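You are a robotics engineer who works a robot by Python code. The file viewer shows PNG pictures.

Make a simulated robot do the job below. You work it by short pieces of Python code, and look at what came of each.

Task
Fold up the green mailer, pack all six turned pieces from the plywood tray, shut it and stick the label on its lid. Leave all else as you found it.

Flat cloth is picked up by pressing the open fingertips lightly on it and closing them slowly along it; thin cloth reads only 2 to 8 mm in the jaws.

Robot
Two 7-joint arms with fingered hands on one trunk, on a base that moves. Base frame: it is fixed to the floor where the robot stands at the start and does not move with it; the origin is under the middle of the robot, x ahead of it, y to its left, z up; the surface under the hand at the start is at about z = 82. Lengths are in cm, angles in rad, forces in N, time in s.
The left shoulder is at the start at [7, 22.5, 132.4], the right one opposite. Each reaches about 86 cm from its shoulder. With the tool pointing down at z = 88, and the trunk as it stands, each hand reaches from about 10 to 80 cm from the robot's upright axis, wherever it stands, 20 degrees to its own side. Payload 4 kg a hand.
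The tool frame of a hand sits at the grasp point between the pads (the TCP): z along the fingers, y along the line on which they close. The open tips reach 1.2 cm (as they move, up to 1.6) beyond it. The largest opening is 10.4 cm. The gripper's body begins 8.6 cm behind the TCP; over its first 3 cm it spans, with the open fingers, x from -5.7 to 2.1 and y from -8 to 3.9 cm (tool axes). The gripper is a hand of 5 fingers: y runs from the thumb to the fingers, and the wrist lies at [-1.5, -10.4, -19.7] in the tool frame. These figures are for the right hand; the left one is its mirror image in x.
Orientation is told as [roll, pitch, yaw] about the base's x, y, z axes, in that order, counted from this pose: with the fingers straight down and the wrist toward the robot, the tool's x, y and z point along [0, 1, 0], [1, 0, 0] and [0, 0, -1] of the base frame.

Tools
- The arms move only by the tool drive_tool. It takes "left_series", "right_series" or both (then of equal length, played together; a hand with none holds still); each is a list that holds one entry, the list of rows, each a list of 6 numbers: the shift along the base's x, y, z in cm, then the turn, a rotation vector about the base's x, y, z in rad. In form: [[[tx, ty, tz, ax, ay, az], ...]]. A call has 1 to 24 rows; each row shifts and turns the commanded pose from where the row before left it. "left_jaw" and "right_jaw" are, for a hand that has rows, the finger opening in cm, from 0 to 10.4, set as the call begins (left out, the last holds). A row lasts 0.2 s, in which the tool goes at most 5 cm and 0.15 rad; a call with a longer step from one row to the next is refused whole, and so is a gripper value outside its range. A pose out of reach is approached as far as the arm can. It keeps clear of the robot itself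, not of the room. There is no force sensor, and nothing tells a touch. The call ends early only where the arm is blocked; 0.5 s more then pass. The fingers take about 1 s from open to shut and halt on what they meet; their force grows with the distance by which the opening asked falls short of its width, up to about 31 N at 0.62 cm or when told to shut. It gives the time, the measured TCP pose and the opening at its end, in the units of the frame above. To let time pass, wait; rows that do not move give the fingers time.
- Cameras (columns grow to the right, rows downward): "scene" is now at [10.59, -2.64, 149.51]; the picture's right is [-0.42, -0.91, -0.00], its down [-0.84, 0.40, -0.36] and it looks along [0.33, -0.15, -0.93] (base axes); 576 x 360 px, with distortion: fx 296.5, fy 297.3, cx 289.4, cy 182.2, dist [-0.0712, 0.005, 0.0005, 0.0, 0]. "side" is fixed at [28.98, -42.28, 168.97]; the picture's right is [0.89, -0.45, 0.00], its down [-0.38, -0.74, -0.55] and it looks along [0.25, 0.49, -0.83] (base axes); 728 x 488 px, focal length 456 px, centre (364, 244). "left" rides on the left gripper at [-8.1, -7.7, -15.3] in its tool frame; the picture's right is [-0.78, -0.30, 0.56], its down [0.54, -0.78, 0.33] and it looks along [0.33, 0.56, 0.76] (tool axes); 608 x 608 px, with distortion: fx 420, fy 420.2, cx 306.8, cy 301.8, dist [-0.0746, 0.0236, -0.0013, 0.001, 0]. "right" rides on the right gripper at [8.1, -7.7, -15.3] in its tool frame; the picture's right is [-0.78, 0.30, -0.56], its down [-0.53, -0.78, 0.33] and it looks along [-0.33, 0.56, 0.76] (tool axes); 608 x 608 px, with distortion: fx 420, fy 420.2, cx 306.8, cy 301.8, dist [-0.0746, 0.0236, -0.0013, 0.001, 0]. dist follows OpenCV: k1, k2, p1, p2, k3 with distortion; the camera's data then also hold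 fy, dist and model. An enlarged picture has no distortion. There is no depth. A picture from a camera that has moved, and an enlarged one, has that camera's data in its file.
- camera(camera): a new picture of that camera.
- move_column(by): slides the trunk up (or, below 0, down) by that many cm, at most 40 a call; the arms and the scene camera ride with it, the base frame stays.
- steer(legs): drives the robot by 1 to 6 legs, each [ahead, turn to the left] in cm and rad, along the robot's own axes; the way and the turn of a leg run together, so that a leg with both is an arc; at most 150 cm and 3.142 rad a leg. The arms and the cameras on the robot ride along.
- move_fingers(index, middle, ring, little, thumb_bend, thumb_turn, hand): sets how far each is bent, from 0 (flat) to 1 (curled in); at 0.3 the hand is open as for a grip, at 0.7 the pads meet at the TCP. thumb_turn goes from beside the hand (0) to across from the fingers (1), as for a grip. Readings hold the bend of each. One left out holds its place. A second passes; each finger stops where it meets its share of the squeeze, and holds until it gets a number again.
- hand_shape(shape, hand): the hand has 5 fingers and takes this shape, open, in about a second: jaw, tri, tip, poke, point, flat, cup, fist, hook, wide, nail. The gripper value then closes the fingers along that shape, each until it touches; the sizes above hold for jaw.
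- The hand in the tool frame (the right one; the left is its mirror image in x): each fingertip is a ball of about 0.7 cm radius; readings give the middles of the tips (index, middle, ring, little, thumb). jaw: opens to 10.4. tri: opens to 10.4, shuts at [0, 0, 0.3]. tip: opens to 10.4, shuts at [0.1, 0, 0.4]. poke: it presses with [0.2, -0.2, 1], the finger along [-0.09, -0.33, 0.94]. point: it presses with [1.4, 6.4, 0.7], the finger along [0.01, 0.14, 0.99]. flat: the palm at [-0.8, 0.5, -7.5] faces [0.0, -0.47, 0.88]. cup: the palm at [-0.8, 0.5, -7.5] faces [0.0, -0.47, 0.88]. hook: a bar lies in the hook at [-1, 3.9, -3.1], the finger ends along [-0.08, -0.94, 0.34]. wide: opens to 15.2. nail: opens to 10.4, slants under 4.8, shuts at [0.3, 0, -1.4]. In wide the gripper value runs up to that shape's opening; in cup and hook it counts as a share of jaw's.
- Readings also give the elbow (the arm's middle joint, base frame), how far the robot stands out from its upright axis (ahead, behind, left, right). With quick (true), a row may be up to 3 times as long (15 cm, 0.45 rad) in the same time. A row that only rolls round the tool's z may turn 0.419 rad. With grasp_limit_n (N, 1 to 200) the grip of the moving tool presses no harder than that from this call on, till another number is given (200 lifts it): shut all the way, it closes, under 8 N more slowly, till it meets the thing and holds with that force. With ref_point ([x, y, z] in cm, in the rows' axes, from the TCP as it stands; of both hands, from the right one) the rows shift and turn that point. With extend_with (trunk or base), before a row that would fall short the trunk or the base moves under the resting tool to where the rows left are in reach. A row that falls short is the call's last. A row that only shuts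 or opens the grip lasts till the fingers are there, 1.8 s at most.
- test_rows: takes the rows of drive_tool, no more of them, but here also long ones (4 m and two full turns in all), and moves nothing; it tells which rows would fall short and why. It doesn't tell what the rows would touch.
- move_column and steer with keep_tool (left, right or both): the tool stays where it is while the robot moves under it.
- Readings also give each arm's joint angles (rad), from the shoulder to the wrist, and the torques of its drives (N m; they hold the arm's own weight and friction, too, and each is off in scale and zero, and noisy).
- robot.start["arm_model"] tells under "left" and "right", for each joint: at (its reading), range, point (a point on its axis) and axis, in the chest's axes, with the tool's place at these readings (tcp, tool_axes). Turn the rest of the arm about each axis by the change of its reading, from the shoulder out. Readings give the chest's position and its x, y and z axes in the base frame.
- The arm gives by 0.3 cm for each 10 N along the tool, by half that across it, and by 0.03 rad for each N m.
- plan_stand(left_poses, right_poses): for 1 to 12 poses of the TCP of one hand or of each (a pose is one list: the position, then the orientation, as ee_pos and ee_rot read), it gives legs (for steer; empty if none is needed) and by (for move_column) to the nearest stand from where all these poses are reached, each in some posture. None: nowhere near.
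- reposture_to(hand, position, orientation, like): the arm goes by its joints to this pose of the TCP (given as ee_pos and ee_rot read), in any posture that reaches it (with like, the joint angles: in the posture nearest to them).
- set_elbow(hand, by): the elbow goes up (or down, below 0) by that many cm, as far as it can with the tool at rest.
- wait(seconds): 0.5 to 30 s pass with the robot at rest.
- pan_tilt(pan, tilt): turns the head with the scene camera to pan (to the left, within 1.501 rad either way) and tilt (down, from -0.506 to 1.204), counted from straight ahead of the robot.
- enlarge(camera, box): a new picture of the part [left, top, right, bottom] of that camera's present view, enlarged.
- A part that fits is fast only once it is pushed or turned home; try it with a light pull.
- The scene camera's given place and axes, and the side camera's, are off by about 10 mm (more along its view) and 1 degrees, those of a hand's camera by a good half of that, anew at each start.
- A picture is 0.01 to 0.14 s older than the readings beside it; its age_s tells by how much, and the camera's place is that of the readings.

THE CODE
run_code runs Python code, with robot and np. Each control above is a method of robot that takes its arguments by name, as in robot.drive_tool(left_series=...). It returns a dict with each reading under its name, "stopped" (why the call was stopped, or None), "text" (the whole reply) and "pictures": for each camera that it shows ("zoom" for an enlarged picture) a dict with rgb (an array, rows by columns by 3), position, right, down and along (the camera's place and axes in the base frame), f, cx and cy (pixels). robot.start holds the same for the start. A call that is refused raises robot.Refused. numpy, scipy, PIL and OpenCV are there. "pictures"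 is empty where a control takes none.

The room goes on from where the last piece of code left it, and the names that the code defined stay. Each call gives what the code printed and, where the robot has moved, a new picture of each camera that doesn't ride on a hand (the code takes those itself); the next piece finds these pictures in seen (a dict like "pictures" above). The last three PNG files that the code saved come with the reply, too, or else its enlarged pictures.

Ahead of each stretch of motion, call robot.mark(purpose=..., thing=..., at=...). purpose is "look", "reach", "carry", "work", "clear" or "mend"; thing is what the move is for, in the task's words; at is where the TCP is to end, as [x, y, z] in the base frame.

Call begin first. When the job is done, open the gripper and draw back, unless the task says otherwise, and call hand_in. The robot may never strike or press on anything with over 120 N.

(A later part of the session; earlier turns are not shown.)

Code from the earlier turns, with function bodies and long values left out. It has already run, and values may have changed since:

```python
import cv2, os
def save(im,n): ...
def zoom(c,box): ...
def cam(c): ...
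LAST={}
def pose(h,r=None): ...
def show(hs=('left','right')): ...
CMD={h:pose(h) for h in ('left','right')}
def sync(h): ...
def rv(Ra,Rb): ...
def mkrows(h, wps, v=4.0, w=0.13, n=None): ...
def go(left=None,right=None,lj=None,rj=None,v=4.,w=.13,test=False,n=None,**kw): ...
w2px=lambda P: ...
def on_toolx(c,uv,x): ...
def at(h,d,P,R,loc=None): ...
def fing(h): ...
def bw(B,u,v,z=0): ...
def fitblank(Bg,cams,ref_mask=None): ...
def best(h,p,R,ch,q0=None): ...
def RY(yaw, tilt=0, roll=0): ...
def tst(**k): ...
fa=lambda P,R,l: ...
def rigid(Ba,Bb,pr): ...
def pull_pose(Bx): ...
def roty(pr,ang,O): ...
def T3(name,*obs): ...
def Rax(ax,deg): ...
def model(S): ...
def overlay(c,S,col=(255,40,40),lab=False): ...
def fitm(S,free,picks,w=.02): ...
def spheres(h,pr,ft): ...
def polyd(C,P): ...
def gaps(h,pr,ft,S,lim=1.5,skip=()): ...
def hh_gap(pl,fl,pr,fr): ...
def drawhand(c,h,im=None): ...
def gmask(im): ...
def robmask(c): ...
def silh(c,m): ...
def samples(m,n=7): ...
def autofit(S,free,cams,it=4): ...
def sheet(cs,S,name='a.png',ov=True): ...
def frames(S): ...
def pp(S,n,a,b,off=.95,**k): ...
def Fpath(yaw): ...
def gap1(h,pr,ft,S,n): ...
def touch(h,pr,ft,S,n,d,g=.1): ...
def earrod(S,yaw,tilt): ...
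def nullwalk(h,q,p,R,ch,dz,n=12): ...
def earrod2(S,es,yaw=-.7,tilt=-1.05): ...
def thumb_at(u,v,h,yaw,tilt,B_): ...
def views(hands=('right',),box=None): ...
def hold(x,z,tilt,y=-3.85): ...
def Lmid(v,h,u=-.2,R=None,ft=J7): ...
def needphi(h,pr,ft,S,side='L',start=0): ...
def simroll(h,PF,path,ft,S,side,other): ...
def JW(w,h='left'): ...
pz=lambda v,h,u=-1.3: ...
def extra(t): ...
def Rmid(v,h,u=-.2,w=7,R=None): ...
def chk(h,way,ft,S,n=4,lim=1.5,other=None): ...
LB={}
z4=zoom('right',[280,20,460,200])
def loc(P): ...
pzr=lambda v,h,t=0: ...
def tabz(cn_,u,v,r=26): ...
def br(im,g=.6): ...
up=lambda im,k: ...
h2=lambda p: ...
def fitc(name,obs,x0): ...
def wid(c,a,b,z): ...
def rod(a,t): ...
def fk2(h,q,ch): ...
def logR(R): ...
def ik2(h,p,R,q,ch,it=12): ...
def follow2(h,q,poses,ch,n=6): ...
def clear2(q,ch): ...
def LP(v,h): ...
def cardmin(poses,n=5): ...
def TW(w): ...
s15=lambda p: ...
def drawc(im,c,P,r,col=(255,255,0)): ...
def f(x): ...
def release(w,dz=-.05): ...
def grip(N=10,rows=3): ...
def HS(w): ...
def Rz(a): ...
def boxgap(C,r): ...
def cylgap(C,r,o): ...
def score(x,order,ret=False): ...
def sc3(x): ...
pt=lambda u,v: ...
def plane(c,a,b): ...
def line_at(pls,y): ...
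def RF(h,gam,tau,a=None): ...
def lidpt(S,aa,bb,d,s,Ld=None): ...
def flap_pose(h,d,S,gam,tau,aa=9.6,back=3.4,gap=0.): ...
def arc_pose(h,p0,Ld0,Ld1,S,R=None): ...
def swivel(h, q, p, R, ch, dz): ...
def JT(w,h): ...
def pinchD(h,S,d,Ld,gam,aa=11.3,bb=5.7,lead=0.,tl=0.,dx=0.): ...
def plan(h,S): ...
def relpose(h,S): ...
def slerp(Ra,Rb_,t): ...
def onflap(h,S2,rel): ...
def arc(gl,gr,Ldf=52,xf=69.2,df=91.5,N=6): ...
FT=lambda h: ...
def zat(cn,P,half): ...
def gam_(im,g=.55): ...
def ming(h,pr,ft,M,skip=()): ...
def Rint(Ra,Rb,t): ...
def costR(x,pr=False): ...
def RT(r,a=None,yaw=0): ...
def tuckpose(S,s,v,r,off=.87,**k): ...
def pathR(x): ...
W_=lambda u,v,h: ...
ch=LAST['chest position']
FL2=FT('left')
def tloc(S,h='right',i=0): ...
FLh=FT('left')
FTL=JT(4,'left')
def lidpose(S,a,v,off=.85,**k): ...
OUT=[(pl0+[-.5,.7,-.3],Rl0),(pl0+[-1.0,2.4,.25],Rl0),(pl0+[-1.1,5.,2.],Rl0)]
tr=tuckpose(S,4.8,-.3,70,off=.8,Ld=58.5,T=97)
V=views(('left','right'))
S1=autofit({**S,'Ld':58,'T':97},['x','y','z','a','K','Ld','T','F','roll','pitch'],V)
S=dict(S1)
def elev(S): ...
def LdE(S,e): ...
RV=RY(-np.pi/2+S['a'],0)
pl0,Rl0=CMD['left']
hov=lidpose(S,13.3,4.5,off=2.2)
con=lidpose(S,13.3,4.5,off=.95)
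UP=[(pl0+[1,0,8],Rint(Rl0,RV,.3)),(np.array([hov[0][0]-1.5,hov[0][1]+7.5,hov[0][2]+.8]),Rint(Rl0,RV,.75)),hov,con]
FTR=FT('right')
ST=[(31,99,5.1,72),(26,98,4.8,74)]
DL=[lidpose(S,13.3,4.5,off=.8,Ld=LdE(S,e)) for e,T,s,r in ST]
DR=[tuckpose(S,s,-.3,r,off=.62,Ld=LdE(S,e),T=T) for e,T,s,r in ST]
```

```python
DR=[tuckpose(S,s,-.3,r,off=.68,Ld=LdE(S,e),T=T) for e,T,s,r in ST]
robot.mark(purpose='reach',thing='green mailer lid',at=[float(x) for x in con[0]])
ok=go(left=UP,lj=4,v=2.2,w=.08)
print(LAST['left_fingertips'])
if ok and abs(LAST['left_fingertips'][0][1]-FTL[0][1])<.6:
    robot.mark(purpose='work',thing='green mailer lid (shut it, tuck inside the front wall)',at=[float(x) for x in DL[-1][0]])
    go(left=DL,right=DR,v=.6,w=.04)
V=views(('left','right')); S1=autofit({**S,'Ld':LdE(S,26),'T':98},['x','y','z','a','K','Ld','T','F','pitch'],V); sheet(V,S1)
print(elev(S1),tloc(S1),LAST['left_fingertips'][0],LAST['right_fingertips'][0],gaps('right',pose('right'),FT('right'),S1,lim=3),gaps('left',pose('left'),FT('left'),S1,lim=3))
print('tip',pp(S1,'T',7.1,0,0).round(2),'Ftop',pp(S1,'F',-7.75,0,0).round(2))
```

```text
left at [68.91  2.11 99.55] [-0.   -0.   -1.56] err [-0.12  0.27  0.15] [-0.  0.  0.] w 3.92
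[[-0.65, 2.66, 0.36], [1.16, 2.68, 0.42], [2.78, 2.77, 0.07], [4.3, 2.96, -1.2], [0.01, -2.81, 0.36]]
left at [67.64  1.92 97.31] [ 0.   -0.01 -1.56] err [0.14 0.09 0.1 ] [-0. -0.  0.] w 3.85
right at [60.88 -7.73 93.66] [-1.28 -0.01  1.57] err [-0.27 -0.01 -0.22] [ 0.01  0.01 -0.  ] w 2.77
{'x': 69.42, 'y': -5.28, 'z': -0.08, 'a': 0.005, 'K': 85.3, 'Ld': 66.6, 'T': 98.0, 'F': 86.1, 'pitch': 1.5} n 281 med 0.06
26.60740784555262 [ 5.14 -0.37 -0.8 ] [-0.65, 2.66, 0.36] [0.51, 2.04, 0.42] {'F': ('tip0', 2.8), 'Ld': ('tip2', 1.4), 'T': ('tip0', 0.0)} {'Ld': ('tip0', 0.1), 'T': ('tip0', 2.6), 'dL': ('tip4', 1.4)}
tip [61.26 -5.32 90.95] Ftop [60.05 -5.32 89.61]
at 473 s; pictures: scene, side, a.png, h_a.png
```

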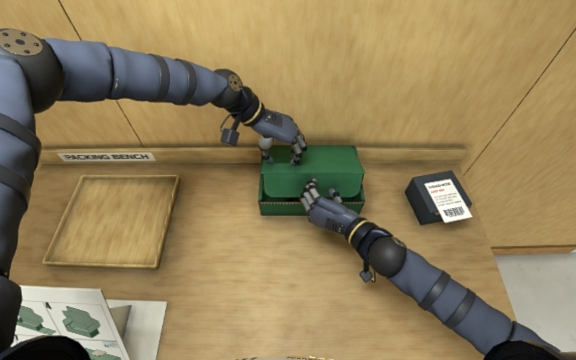

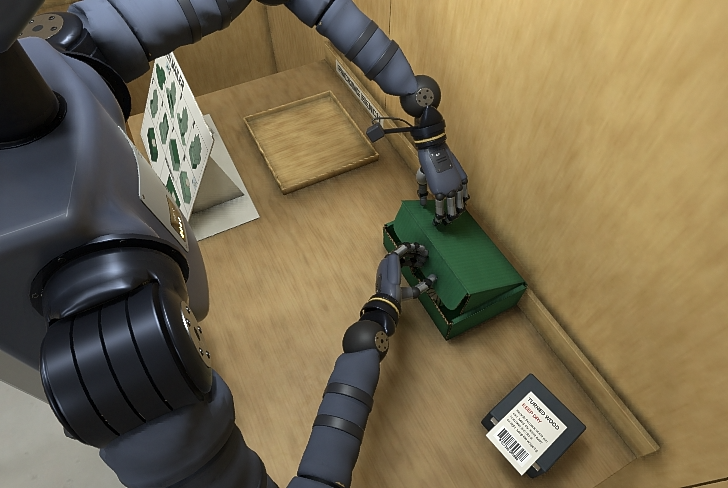

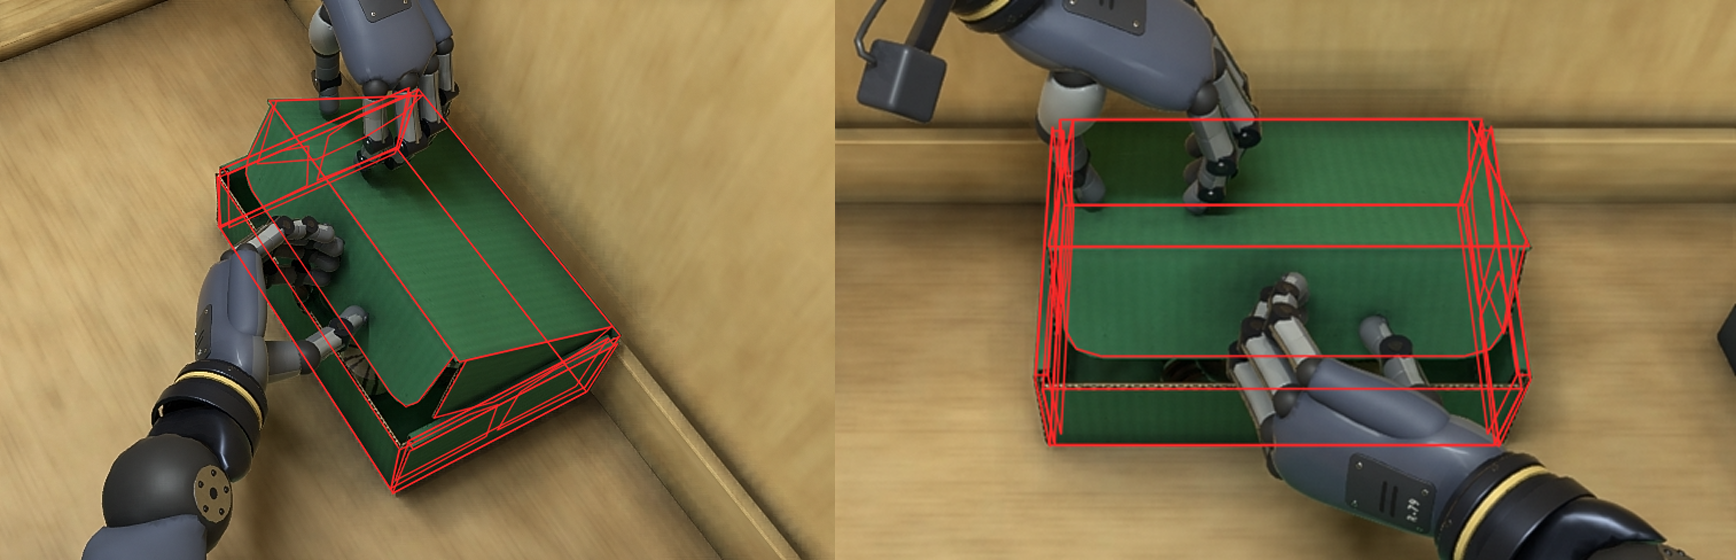

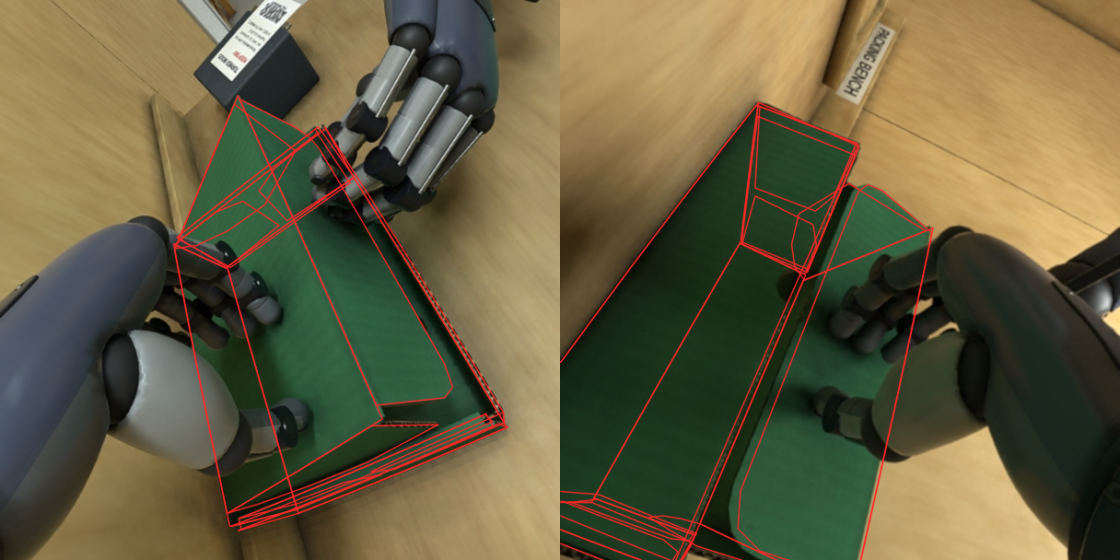

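```python
S=dict(S1); S.update(z=0,pitch=.6,F=85,K=85.6); FTR=FT('right')
ST=[(22,97,4.5,75),(17,95,3.7,76)]
DL=[lidpose(S,13.3,4.5,off=.7,Ld=LdE(S,e)) for e,T,s,r in ST]; DR=[tuckpose(S,s,-.3,r,off=.68,Ld=LdE(S,e),T=T) for e,T,s,r in ST]
print(CMD['right'][0],[d[0].round(2) for d in DR],CMD['left'][0],[d[0].round(2) for d in DL])
good=True
for (e,T,s,r),a,b in zip(ST,DL,DR):
    S2={**S,'Ld':LdE(S,e),'T':T}; g=gaps('right',b,FTR,S2,lim=2.5); print(hh_gap(a,FTL,b,FTR),g,'tip',pp(S2,'T',7.1,0,0).round(2),'Ftop',pp(S2,'F',-7.75,0,0).round(2))
    good&=g.get('F',('',9))[1]>.4
if good:
    robot.mark(purpose='work',thing='green mailer lid (shut it, tuck inside the front wall)',at=[float(x) for x in DL[-1][0]])
    go(left=DL,right=DR,v=.6,w=.04)
    V=views(('left','right')); S1=autofit({**S,'Ld':LdE(S,17),'T':95},['x','y','z','a','K','Ld','T','F','pitch'],V); sheet(V,S1,ov=False)
    print(elev(S1),tloc(S1),gaps('right',pose('right'),FT('right'),S1,lim=3),gaps('left',pose('left'),FT('left'),S1,lim=3))
    print('tip',pp(S1,'T',7.1,0,0).round(2),'Ftop',pp(S1,'F',-7.75,0,0).round(2))
```

```text
[61.15 -7.72 93.88] [array([60.97, -7.66, 92.83]), array([60.86, -7.66, 92.14])] [67.5   1.83 97.21] [array([67.12,  1.81, 96.15]), array([66.67,  1.81, 95.08])]
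('f0', 'tip2', 4.6) {'F': ('tip0', 1.8), 'Ld': ('tip2', 0.8), 'T': ('tip0', -0.1)} tip [61.22 -5.32 89.54] Ftop [60.01 -5.32 89.82]
('f0', 'tip2', 4.3) {'F': ('tip0', 1.1), 'Ld': ('tip2', 0.2), 'T': ('tip1', -0.1)} tip [61.09 -5.32 88.08] Ftop [60.01 -5.32 89.82]
left at [66.56  2.01 95.18] [ 0.   -0.01 -1.56] err [-0.11  0.2   0.1 ] [-0.01 -0.    0.  ] w 3.98
right at [60.42 -7.82 91.9 ] [-1.32 -0.    1.57] err [-0.44 -0.16 -0.24] [ 0.  0. -0.] w 2.62
{'x': 69.45, 'y': -5.24, 'z': -0.01, 'a': 0.01, 'K': 85.8, 'Ld': 75.8, 'T': 94.7, 'F': 86.2, 'pitch': 1.1} n 250 med 0.06
17.278875426503657 [ 4.24 -0.22 -0.9 ] {'F': ('tip0', 0.8), 'Ld': ('tip2', 0.7), 'T': ('tip0', 0.1)} {'Ld': ('tip0', -0.1), 'T': ('tip0', 2.6), 'dL': ('tip4', 1.1)}
tip [60.99 -5.32 88.24] Ftop [60.14 -5.33 89.74]
at 475 s; pictures: scene, side, a.png, h_a.png
```

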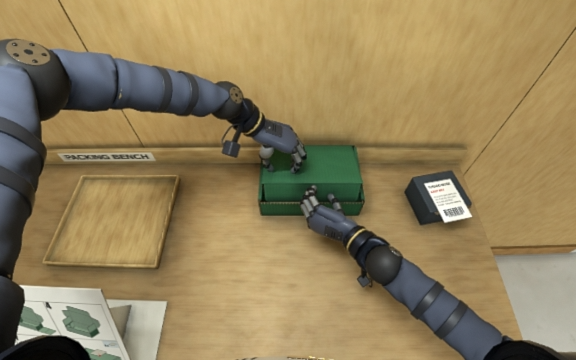

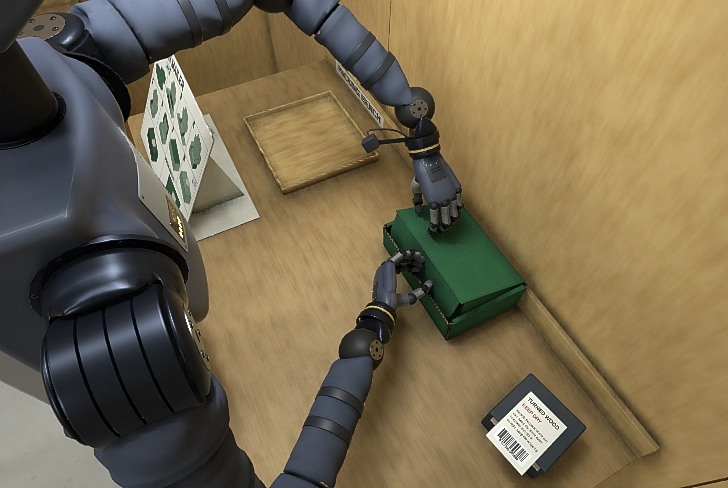

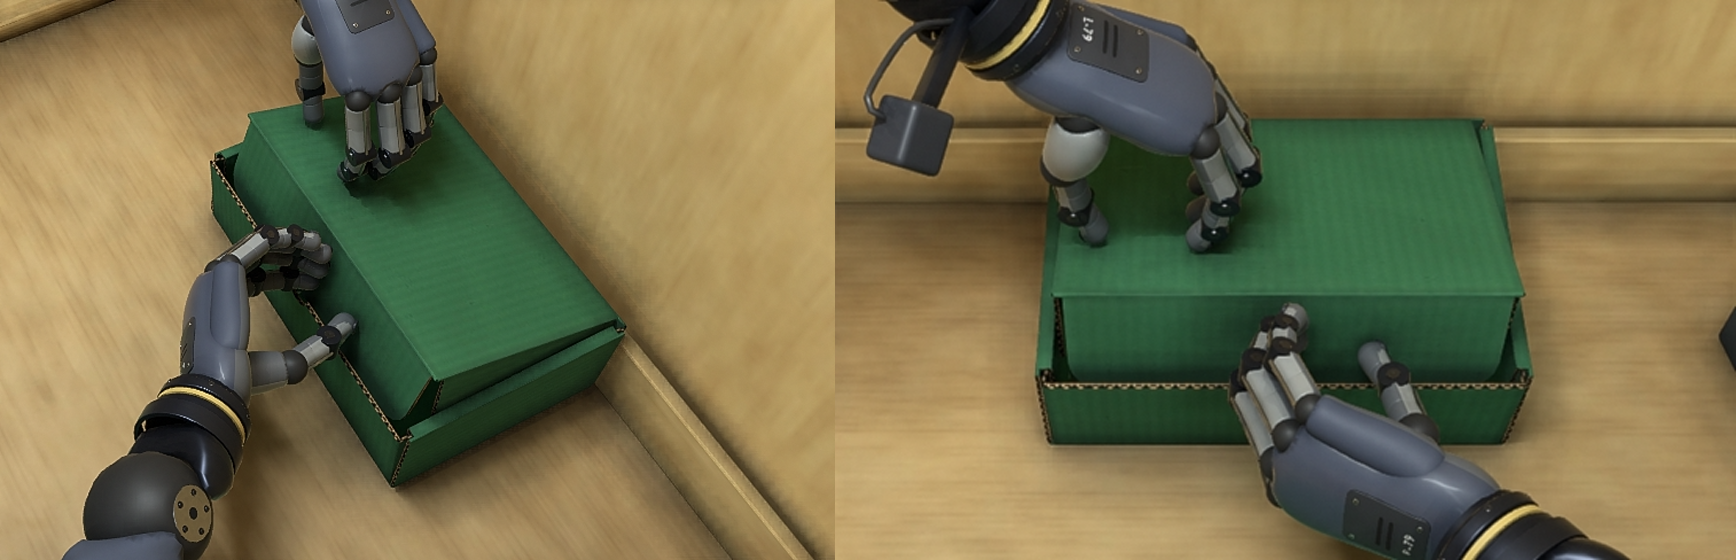

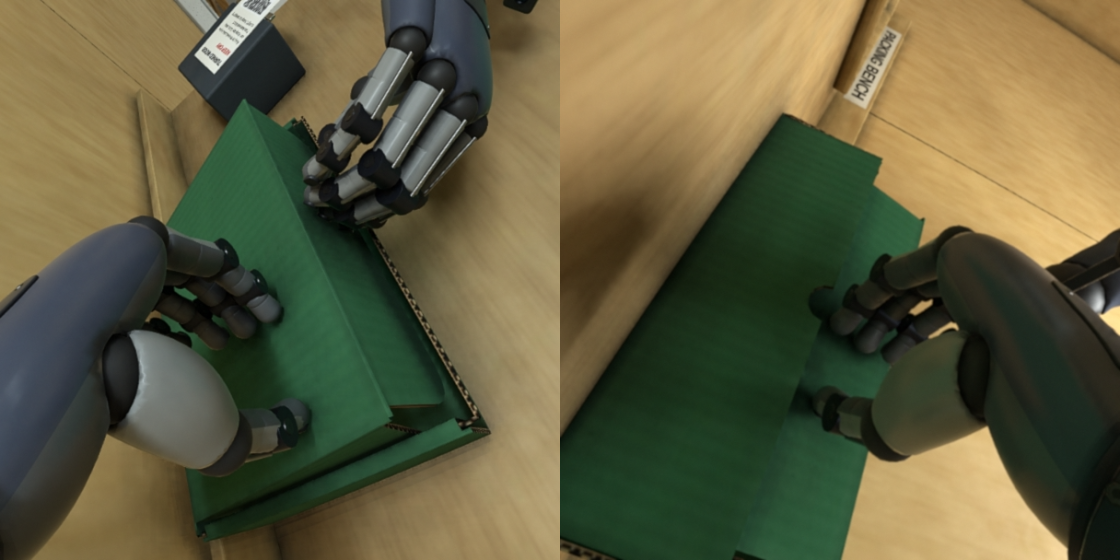

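```python
S=dict(S1); S.update(z=0,pitch=.3,F=85,K=85.6)
pr0,Rr0=CMD['right']
RB=[(pr0+[-1.0,0,.2],Rr0),(pr0+[-2.6,-.3,.8],Rr0),(pr0+[-5,-2.5,2.5],Rr0)]
DL=[lidpose(S,13.3,4.5,off=.7,Ld=LdE(S,e)) for e in (15,10,3)]
robot.mark(purpose='work',thing='green mailer lid (press it home)',at=[float(x) for x in DL[-1][0]])
go(left=DL,right=RB,v=.9,n=7)
V=views(('left','right')); S1=autofit({**S,'Ld':LdE(S,3),'T':88},['x','y','a','K','Ld','F'],V); sheet(V,S1,ov=False)
print(elev(S1),gaps('left',pose('left'),FT('left'),S1,lim=3),LAST['left_fingertips'])
```

```text
left at [66.02  1.78 91.98] [ 0.   -0.01 -1.56] err [ 0.02 -0.04  0.11] [-0.01 -0.    0.  ] w 3.9
right at [ 55.74 -10.21  94.43] [-1.33 -0.    1.57] err [-0.12 -0.05 -0.21] [ 0.    0.   -0.01] w 2.69
{'x': 69.46, 'y': -5.23, 'a': 0.01, 'K': 85.9, 'Ld': 91.7, 'F': 86.7} n 287 med 0.09
2.101121902510127 {'Ld': ('tip4', 0.2), 'T': ('tip0', 2.9), 'dL': ('tip4', 1.5), 'eFL': ('tip4', 2.7), 'SL': ('tip4', 2.7), 'pL': ('tip4', 2.2), 'iL': ('tip4', 2.2)} [[-0.65, 2.66, 0.36], [1.16, 2.68, 0.42], [2.78, 2.77, 0.07], [4.3, 2.96, -1.2], [0.01, -2.81, 0.36]]
at 477 s; pictures: scene, side, a.png, h_a.png
```

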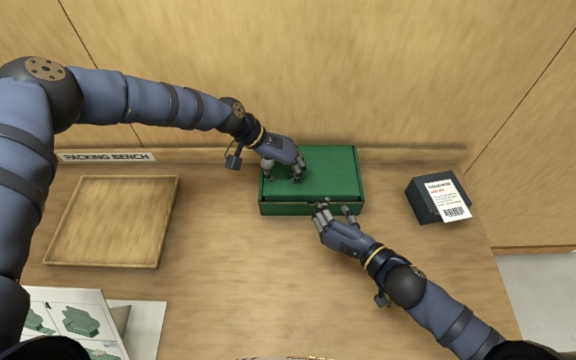

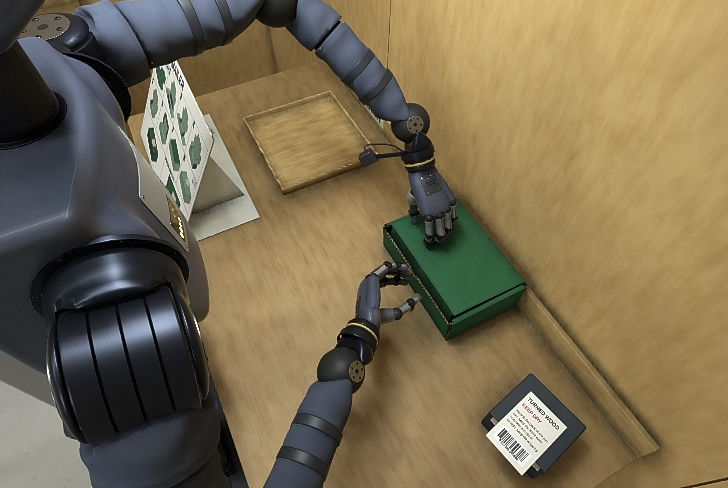

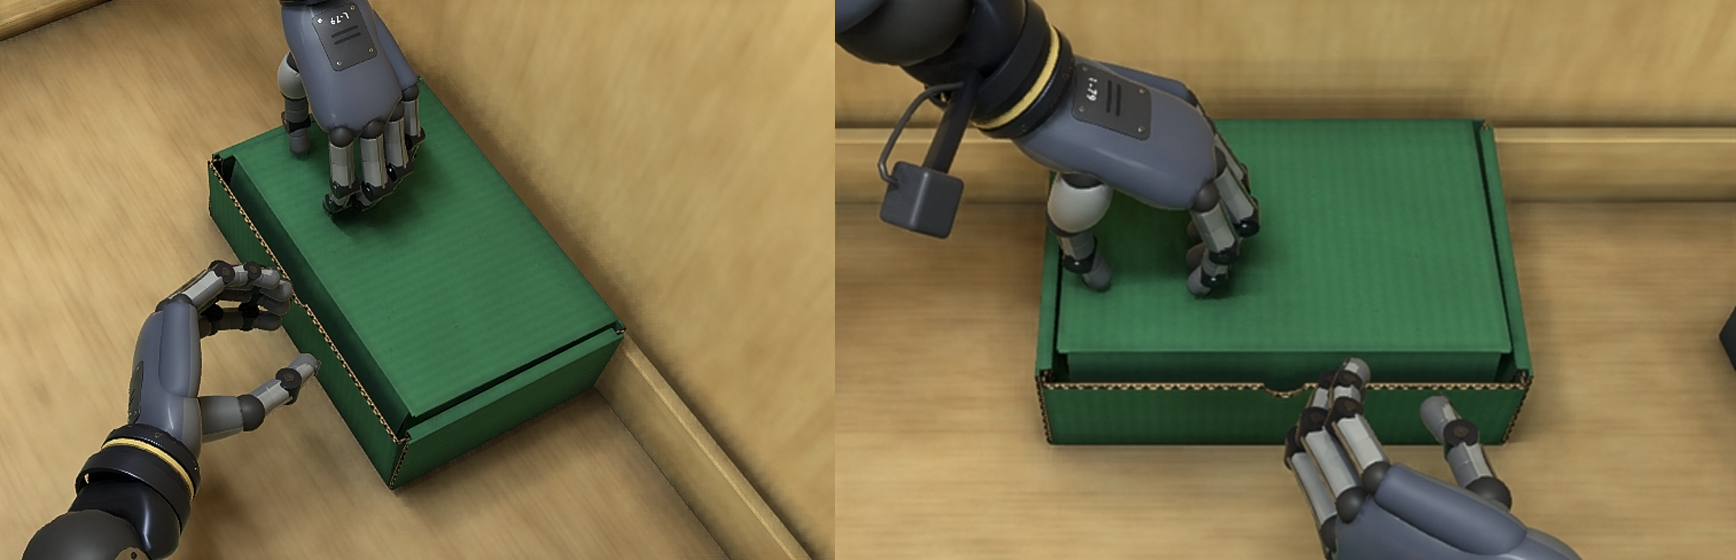

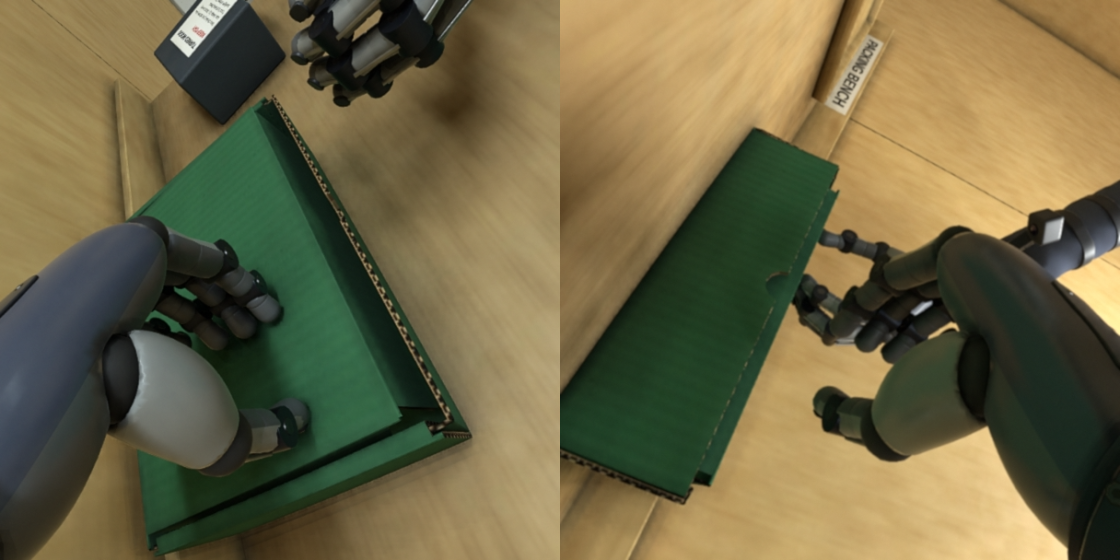

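```python
pl0,Rl0=CMD['left']
robot.mark(purpose='work',thing='green mailer lid (press it home)',at=[float(x) for x in pl0+[0,0,-1.25]])
go(left=[(pl0+[-.03,0,-1.25],Rl0)],v=.35)
V=views(('left','right')); S2=autofit({**S1,'Ld':LdE(S1,-1)},['x','y','a','K','Ld','F'],V); sheet(V,S2,ov=False)
print(elev(S2),LAST['left_fingertips'],LAST['left_joint torques']); p,R=pose('left'); print((p+FT('left')@R.T).round(2))
```

```text
left at [65.99  1.94 91.06] [ 0.   -0.   -1.56] err [0.02 0.12 0.44] [-0. -0. -0.] w 3.96
{'x': 69.44, 'y': -5.21, 'a': 0.01, 'K': 85.7, 'Ld': 99.6, 'F': 85.9} n 311 med 0.11
-5.593255088716194 [[-0.65, 2.66, 0.36], [1.16, 2.68, 0.42], [2.78, 2.77, 0.07], [4.3, 2.96, -1.2], [0.01, -2.81, 0.36]] [16.27, 0.36, 4.09, -1.63, 0.03, -0.18, 0.03]
[[65.36 -0.73 90.71]
 [67.17 -0.73 90.65]
 [68.79 -0.81 91.  ]
 [70.31 -0.99 92.27]
 [65.98  4.75 90.69]]
at 478 s; pictures: scene, side, a.png, h_a.png
```

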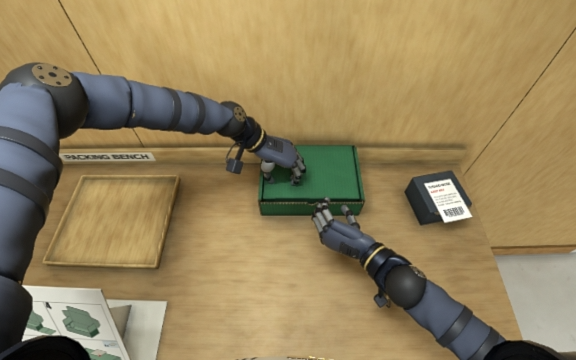

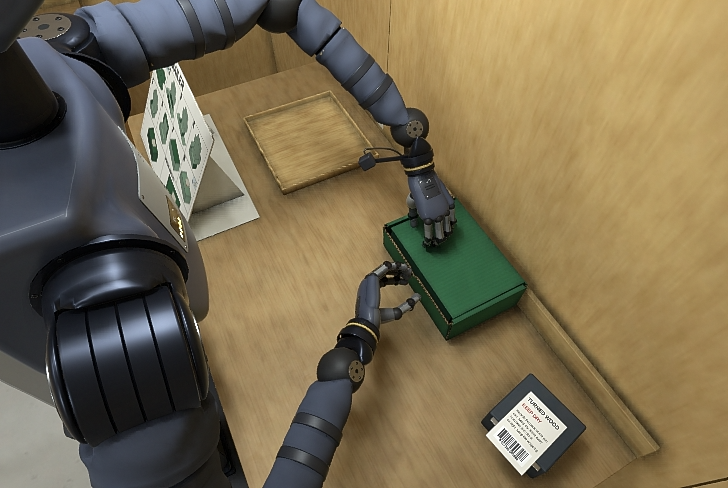

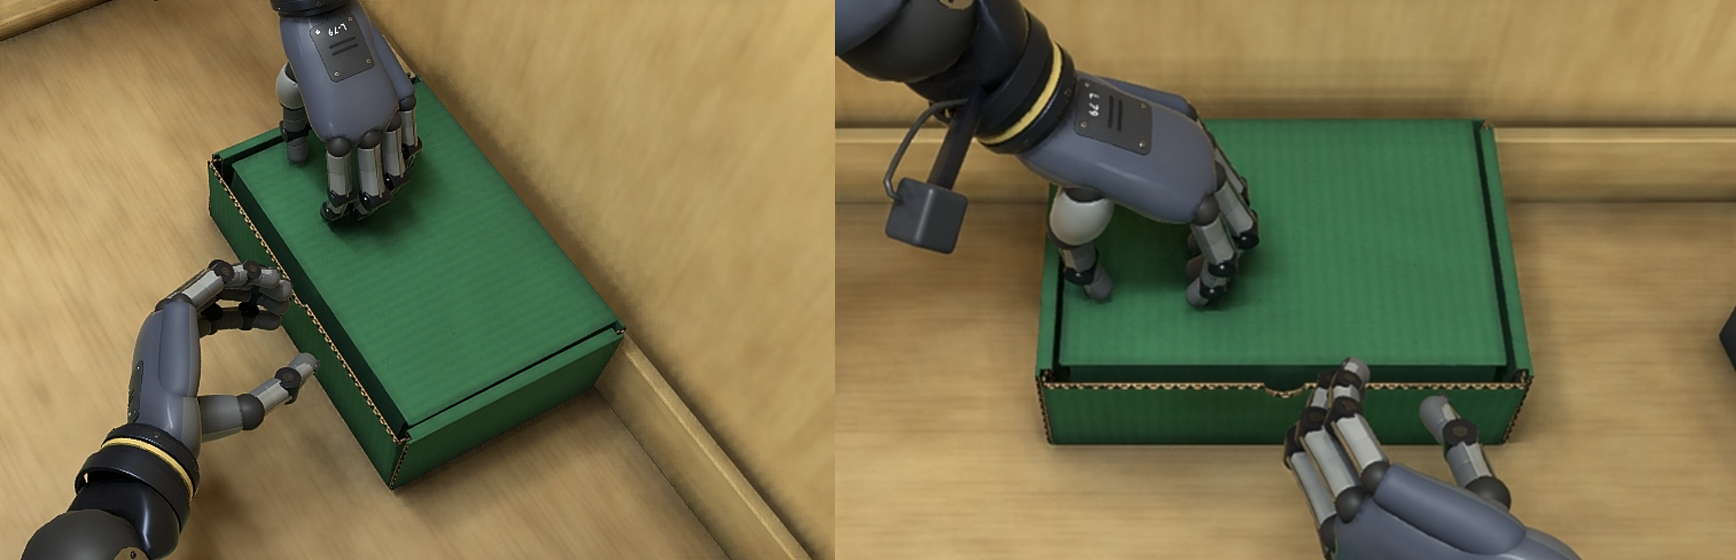

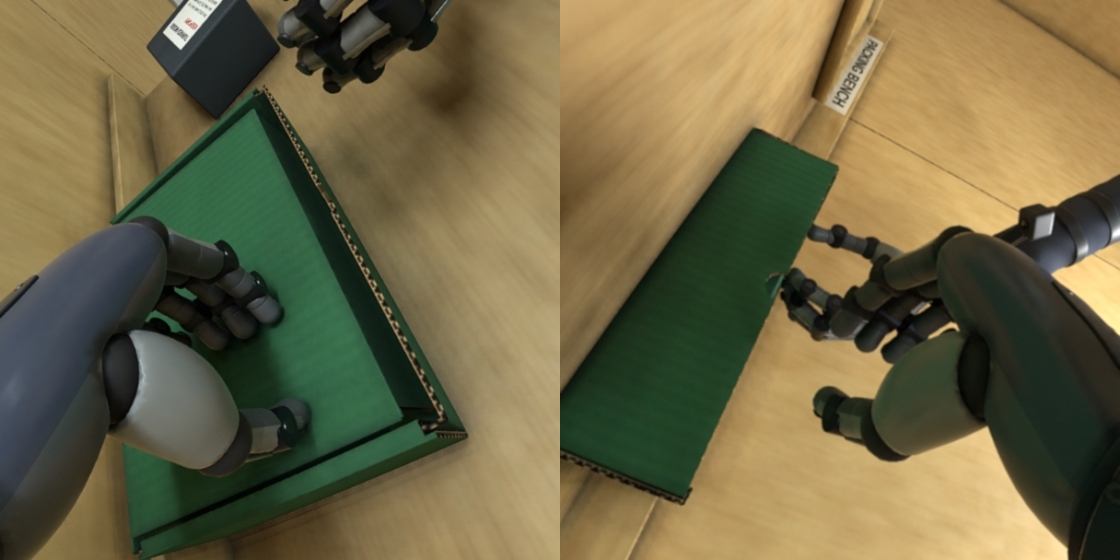

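```python
S=dict(S2); S['Ld']=LdE(S,-1); S['T']=86
print(LB)
Cn=np.array([61.,-40,88])
z1=zat('side',Cn,62); z2=zat('scene',Cn,42); z3=zoom('left',[140,0,320,140])
save(np.hstack([cv2.resize(c['rgb'],(int(700*c['rgb'].shape[1]/c['rgb'].shape[0]),700),interpolation=cv2.INTER_AREA) for c in (z1,z2)]),'a.png')
save(gam_(z3['rgb'],.7),'b.png')
z4=zoom('side',[135,50,225,215]); save(z4['rgb'],'c.png')
```

```text
{'farL': array([ 65.98, -34.97,  89.71]), 'farR': array([ 67.57, -42.43,  89.58]), 'nearL': array([ 54.85, -37.29,  89.55]), 'nearR': array([ 56.4 , -44.71,  89.57]), 'plateL': array([ 56.96, -35.64,  89.68]), 'plateR': array([ 59.12, -45.41,  89.31]), 'topFL': array([ 68.12, -32.42,  89.44]), 'topFR': array([ 70.6 , -43.92,  89.23])}
Traceback (most recent call last):
  File "code210", line 5, in <module>
    z1=zat('side',Cn,62); z2=zat('scene',Cn,42); z3=zoom('left',[140,0,320,140])
  File "code185", line 4, in zat
    c=cam(cn); u=proj(c,np.array([P]))[0]; return zoom(cn,[u[0]-half,u[1]-half,u[0]+half,u[1]+half])
                                                  ~~~~^^^^^^^^^^^^^^^^^^^^^^^^^^^^^^^^^^^^^^^^^^^^^^
  File "code12", line 3, in zoom
    d=robot.enlarge(camera=c,box=[int(round(b)) for b in box])['pictures']['zoom']; e=corr(d,CAL[c]); e['raw']=strip(d); return e
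      ~~~~~~~~~~~~~^^^^^^^^^^^^^^^^^^^^^^^^^^^^^^^^^^^^^^^^^^^
Refused: 497 is not a number from 0 to 488
at 478 s; pictures: none, as the robot has not moved
```

```python
z1=zoom('side',[475,365,595,485]); z2=zat('scene',Cn,42); z3=zoom('left',[140,0,320,140])
save(np.hstack([cv2.resize(c['rgb'],(int(700*c['rgb'].shape[1]/c['rgb'].shape[0]),700),interpolation=cv2.INTER_AREA) for c in (z1,z2)]),'a.png')
save(gam_(z3['rgb'],.7),'b.png')
z4=zoom('side',[135,50,225,215]); save(z4['rgb'],'c.png')
```

```text
at 478 s; pictures: b.png, c.png
```

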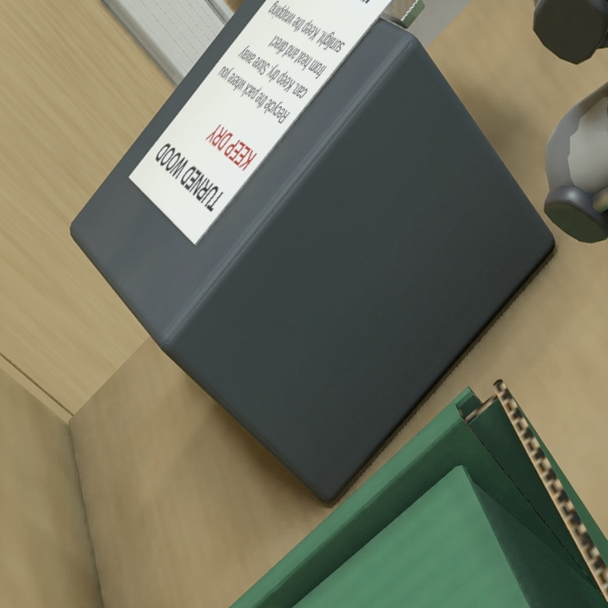

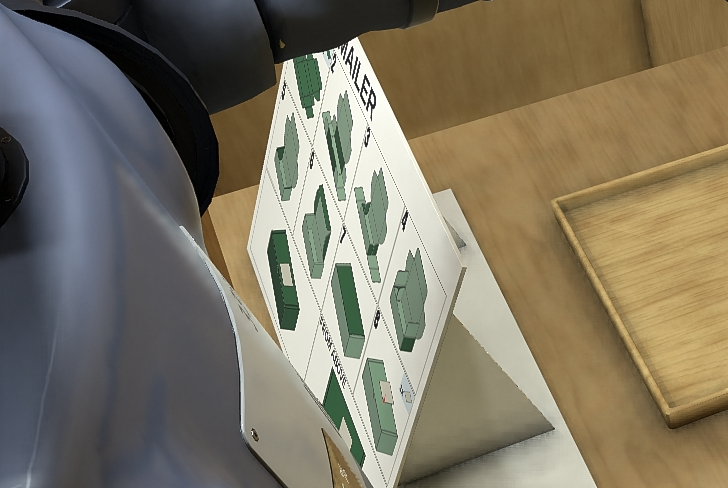

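```python
save(np.hstack([cv2.resize(c['rgb'],(int(600*c['rgb'].shape[1]/c['rgb'].shape[0]),600),interpolation=cv2.INTER_AREA) for c in (z1,z2)]),'d.png')
```

```text
at 478 s; pictures: d.png
```

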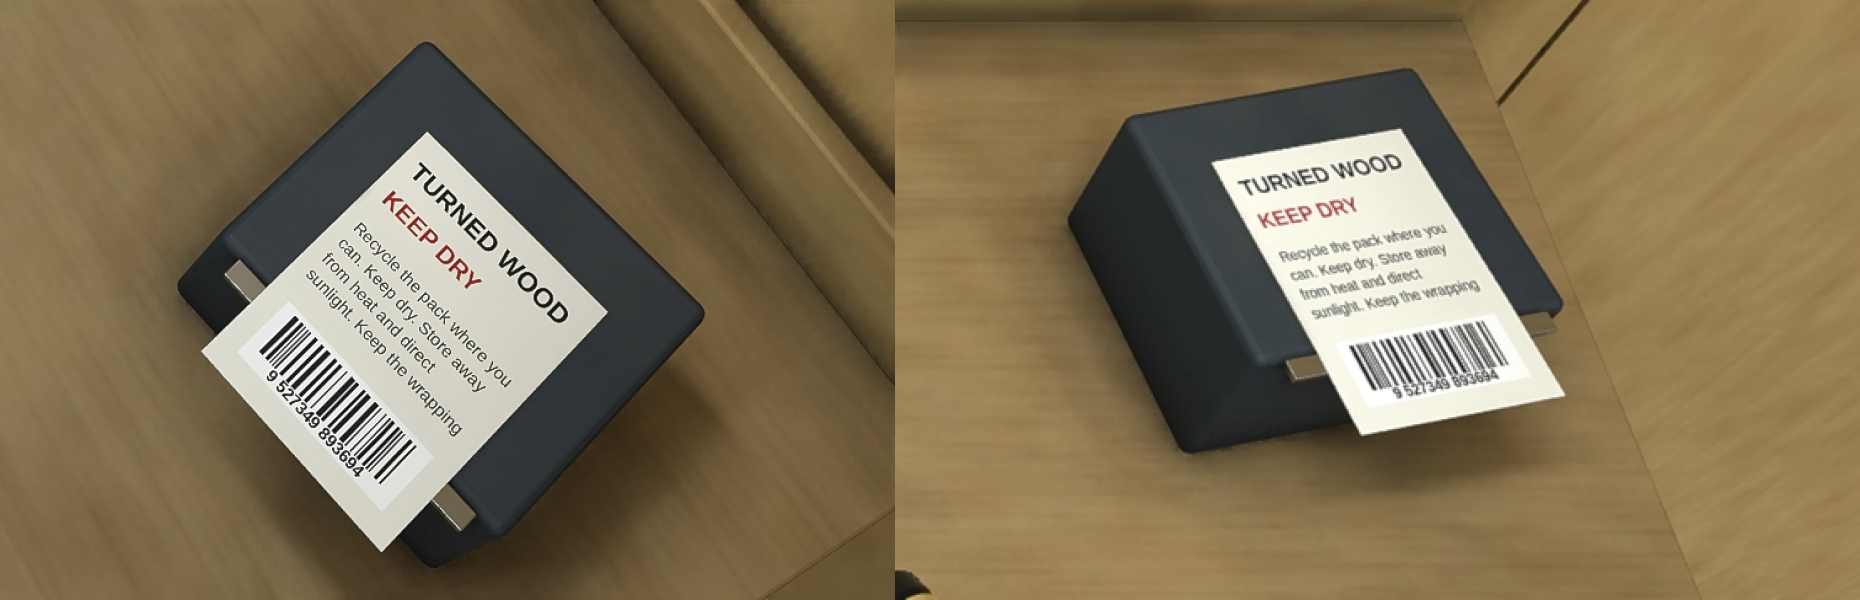

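```python
print([ (j['range']) for j in robot.start['arm_model']['right']['joints']] if 'joints' in robot.start['arm_model']['right'] else robot.start['arm_model']['right'].keys())
ax=((LB['farL']+LB['farR'])-(LB['nearL']+LB['nearR'])); ax[2]=0; ax/=np.linalg.norm(ax); yawL=np.arctan2(ax[1],ax[0]); print('yaw',yawL)
nearM=(LB['nearL']+LB['nearR'])/2
def RA(yaw,p): return RY(yaw,np.radians(90-p))
def RBv(yaw,p): return RA(yaw,p)@np.diag([-1,-1,1.])
FS=JT(0,'right'); print(FS)
ch=LAST['chest position']; q0=np.array(LAST['right_joint angles']); print(q0)
Cl=pp(S,'Ld',16.75/2,-2,.15); print('label centre on lid',Cl)
for nm,Rf,ps in (('A',RA,(20,25,30,35)),('B',RBv,(0,15,20,25))):
    for p_ in ps:
        G=fa(nearM+ax*1.1,Rf(yawL,p_),np.array([0,0,.35]))
        far=Cl+[5.7,0,0]; Pp=far+10.3*np.array([-np.cos(np.radians(p_)),0,np.sin(np.radians(p_))]); Lp=fa(Pp,Rf(S['a'],p_),np.array([0,0,.35]))
        o=follow2('right',q0,[(G[0]+[-4,0,3],G[1]),G,Lp],ch,12)
        print(nm,p_,'disp',gaps('right',G,JT(2.5,'right'),S,lim=5),o[23][0].round(2),round(o[23][1],1),fk2('right',o[23][0],ch)[2][3].round(0))
        print('    lid',Lp[0].round(1),gaps('right',Lp,FS,S,lim=2.5),o[-1][0].round(2),round(o[-1][1],1),fk2('right',o[-1][0],ch)[2][3].round(0))
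```

```text
dict_keys(['at', 'range', 'point', 'axis', 'slides', 'tcp', 'tool_axes'])
yaw 0.20368294707981832
[[ 0.64  0.6   0.4 ]
 [-1.09  0.7   0.4 ]
 [-2.8   0.75  0.  ]
 [-4.25  0.8  -1.2 ]
 [-0.   -0.75  0.35]]
[-0.23  0.63 -0.61  2.04 -0.39 -0.13 -0.66]
label centre on lid [70.28 -7.2  90.08]
A 20 disp {'table': ('wrist', -0.1)} [-0.33  0.65 -0.12  1.24  0.36  1.01  0.31] 0.0 [ 12. -42. 107.]
    lid [66.  -7.2 93.7] {'F': ('thb', 1.0), 'Ld': ('th', 1.3), 'T': ('th', 1.4)} [-0.16 -0.17 -0.23  1.44  0.22  0.59 -0.43] 0.0 [ 15. -17. 100.]
A 25 disp {'table': ('wrist', 1.9)} [-0.39  0.69 -0.1   1.34  0.37  0.88  0.31] 0.0 [ 11. -43. 108.]
    lid [66.3 -7.2 94.6] {'F': ('thb', 2.3), 'Ld': ('th', 2.4)} [-0.19 -0.22 -0.18  1.55  0.19  0.42 -0.44] 0.0 [ 14. -15. 101.]
A 30 disp {'table': ('wrist', 3.8)} [-0.43  0.72 -0.08  1.42  0.38  0.75  0.31] 0.0 [ 10. -44. 109.]
    lid [66.8 -7.2 95.4] {} [-0.21 -0.29 -0.14  1.64  0.13  0.24 -0.44] 0.0 [ 14. -13. 101.]
A 35 disp {'table': ('th', 4.9)} [-0.47  0.76 -0.05  1.5   0.4   0.63  0.31] 0.0 [ 10. -45. 110.]
    lid [67.3 -7.2 96.2] {} [-0.2  -0.33 -0.12  1.72  0.35  0.08 -0.7 ] 0.0 [ 14. -11. 102.]
B 0 disp {'table': ('f1', 2.3)} [-0.33  1.26 -0.56  1.81 -0.83 -0.27 -1.19] 0.0 [ 17. -54. 121.]
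    lid [65.3 -7.2 90.1] {'F': ('f1', -1.0), 'Ld': ('tip0', -0.4), 'T': ('f3', -0.8)} [ 0.31  0.35 -1.07  1.71 -0.41 -1.14 -1.91] 0.0 [ 29. -32. 103.]
B 15 disp {'table': ('f1', 3.1)} [ 0.36  1.43 -1.24  1.91  0.11 -0.35 -1.88] 0.0 [ 22. -55. 127.]
    lid [65.7 -7.2 92.8] {'F': ('f1', 0.3), 'Ld': ('f1', -0.9), 'T': ('f1', -0.4)} [ 0.64  0.43 -1.25  1.81  0.11 -1.39 -1.89] 0.0 [ 37. -35. 108.]
B 20 disp {'table': ('f1', 3.4)} [ 0.63  1.44 -1.47  1.92  0.41 -0.4  -2.12] 0.0 [ 23. -55. 127.]
    lid [66.  -7.2 93.7] {'F': ('f1', 1.5), 'Ld': ('f1', 0.2), 'T': ('f2', 0.7)} [ 0.81  0.45 -1.38  1.81  0.32 -1.41 -1.81] 0.0 [ 41. -35. 112.]
B 25 disp {'table': ('f1', 3.7)} [ 0.89  1.43 -1.71  1.92  0.65 -0.47 -2.3 ] 0.0 [ 24. -55. 128.]
    lid [66.3 -7.2 94.6] {'Ld': ('f1', 1.3), 'T': ('f1', 1.7)} [ 1.01  0.46 -1.53  1.8   0.55 -1.38 -1.73] 0.0 [ 44. -35. 116.]
at 478 s; pictures: none, as the robot has not moved
```

```python
print(np.round(robot.start['arm_model']['right']['range'],2).tolist())
def plan(Rf,p0_,p1_,dy=0.,depth=1.15):
    RL0=Rz(yawL)                                   # label frame on the dispenser: x along, z up
    Rh=Rf(yawL+dy,p0_); Pp=nearM+ax*depth; G=fa(Pp,Rh,np.array([0,0,.35]))
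    Rrel=Rz(yawL).T@Rf(yawL+dy,0)                  # hand relative to the label once it has aligned with the pinch
    th=np.radians(p1_); RL=Rz(S['a'])@rod(np.array([0,1.,0]),th)
    far=Cl+Rz(S['a'])@np.array([5.7,0,0]); Pl=far-RL[:,0]*(11.4-depth)
    return G,fa(Pl,RL@Rrel,np.array([0,0,.35]))
for nm,Rf,p0_,p1_,dy in (('A',RA,25,22,0),('A',RA,25,22,.35),('B',RBv,0,23,0),('B',RBv,0,23,.35),('B',RBv,3,23,.5)):
    G,Lp=plan(Rf,p0_,p1_,dy)
    W=[(np.array([50,-25,95.]),Rint(CMD['right'][1],G[1],.55)),(G[0]-ax*5,G[1]),G,(G[0]+[-2,2,7],G[1]),(Lp[0]+[-3,0,5],Lp[1]),Lp]
    o=follow2('right',q0,W,ch,8)
    print(nm,dy,'rot',np.linalg.norm(rv(CMD['right'][1],G[1])).round(2),o[23][0].round(2),fk2('right',o[23][0],ch)[2][3].round(0),o[-1][0].round(2),fk2('right',o[-1][0],ch)[2][3].round(0),max(e for q,e,a in o).round(2),gaps('right',Lp,FS,S,lim=2.5),gaps('right',G,JT(2.5,'right'),S,lim=5))
    tst(right=W)
```

```text
[[-1.15, 2.97], [-0.4, 2.57], [-2.57, 2.57], [0.03, 2.51], [-2.86, 2.86], [-2.01, 2.01], [-3.0, 3.0]]
A 0 rot 1.52 [-0.38  0.68 -0.09  1.34  0.36  0.88  0.31] [ 11. -43. 108.] [-0.18 -0.19 -0.2   1.49  0.18  0.52 -0.41] [ 15. -16. 100.] 0.02 {'F': ('thb', 1.5), 'Ld': ('th', 1.7), 'T': ('th', 1.9)} {'table': ('wrist', 1.9)}
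['every row is in reach']
A 0.35 rot 1.47 [-0.15  0.86 -0.39  1.05  0.24  1.2   0.59] [ 17. -47. 110.] [-0.08  0.16 -0.41  1.49  0.31  0.51 -0.06] [ 18. -27. 100.] 0.01 {'F': ('thb', 1.5), 'Ld': ('th', 1.7), 'T': ('th', 1.8)} {'table': ('wrist', 1.9)}
['every row is in reach']
B 0 rot 1.62 [-0.33  1.26 -0.56  1.81 -0.83 -0.27 -1.2 ] [ 17. -54. 121.] [ 0.5   0.31 -0.94  1.8   0.17 -1.54 -2.19] [ 35. -31. 105.] 0.01 {'F': ('f1', 2.2), 'Ld': ('f1', 0.8), 'T': ('f1', 1.3)} {'table': ('f1', 2.3)}
['every row is in reach']
B 0.35 rot 1.72 [-0.48  1.03 -0.08  1.62 -1.02  0.4  -1.39] [ 13. -51. 116.] [ 0.7   0.61 -1.17  1.86  0.56 -1.14 -2.27] [ 37. -40. 111.] 0.02 {'F': ('f2', 2.1), 'Ld': ('f1', 0.9), 'T': ('f1', 1.3)} {'table': ('f1', 2.3)}
['every row is in reach']
B 0.5 rot 1.79 [-0.39  1.1  -0.14  1.55 -0.98  0.56 -1.47] [ 15. -52. 118.] [ 0.4   0.49 -0.74  1.85 -2.53  1.2   0.38] [ 32. -37. 106.] 0.02 {'F': ('f2', 2.0), 'Ld': ('f1', 0.9), 'T': ('f1', 1.3)} {'table': ('f1', 2.5)}
['every row is in reach']
at 478 s; pictures: scene, side
```

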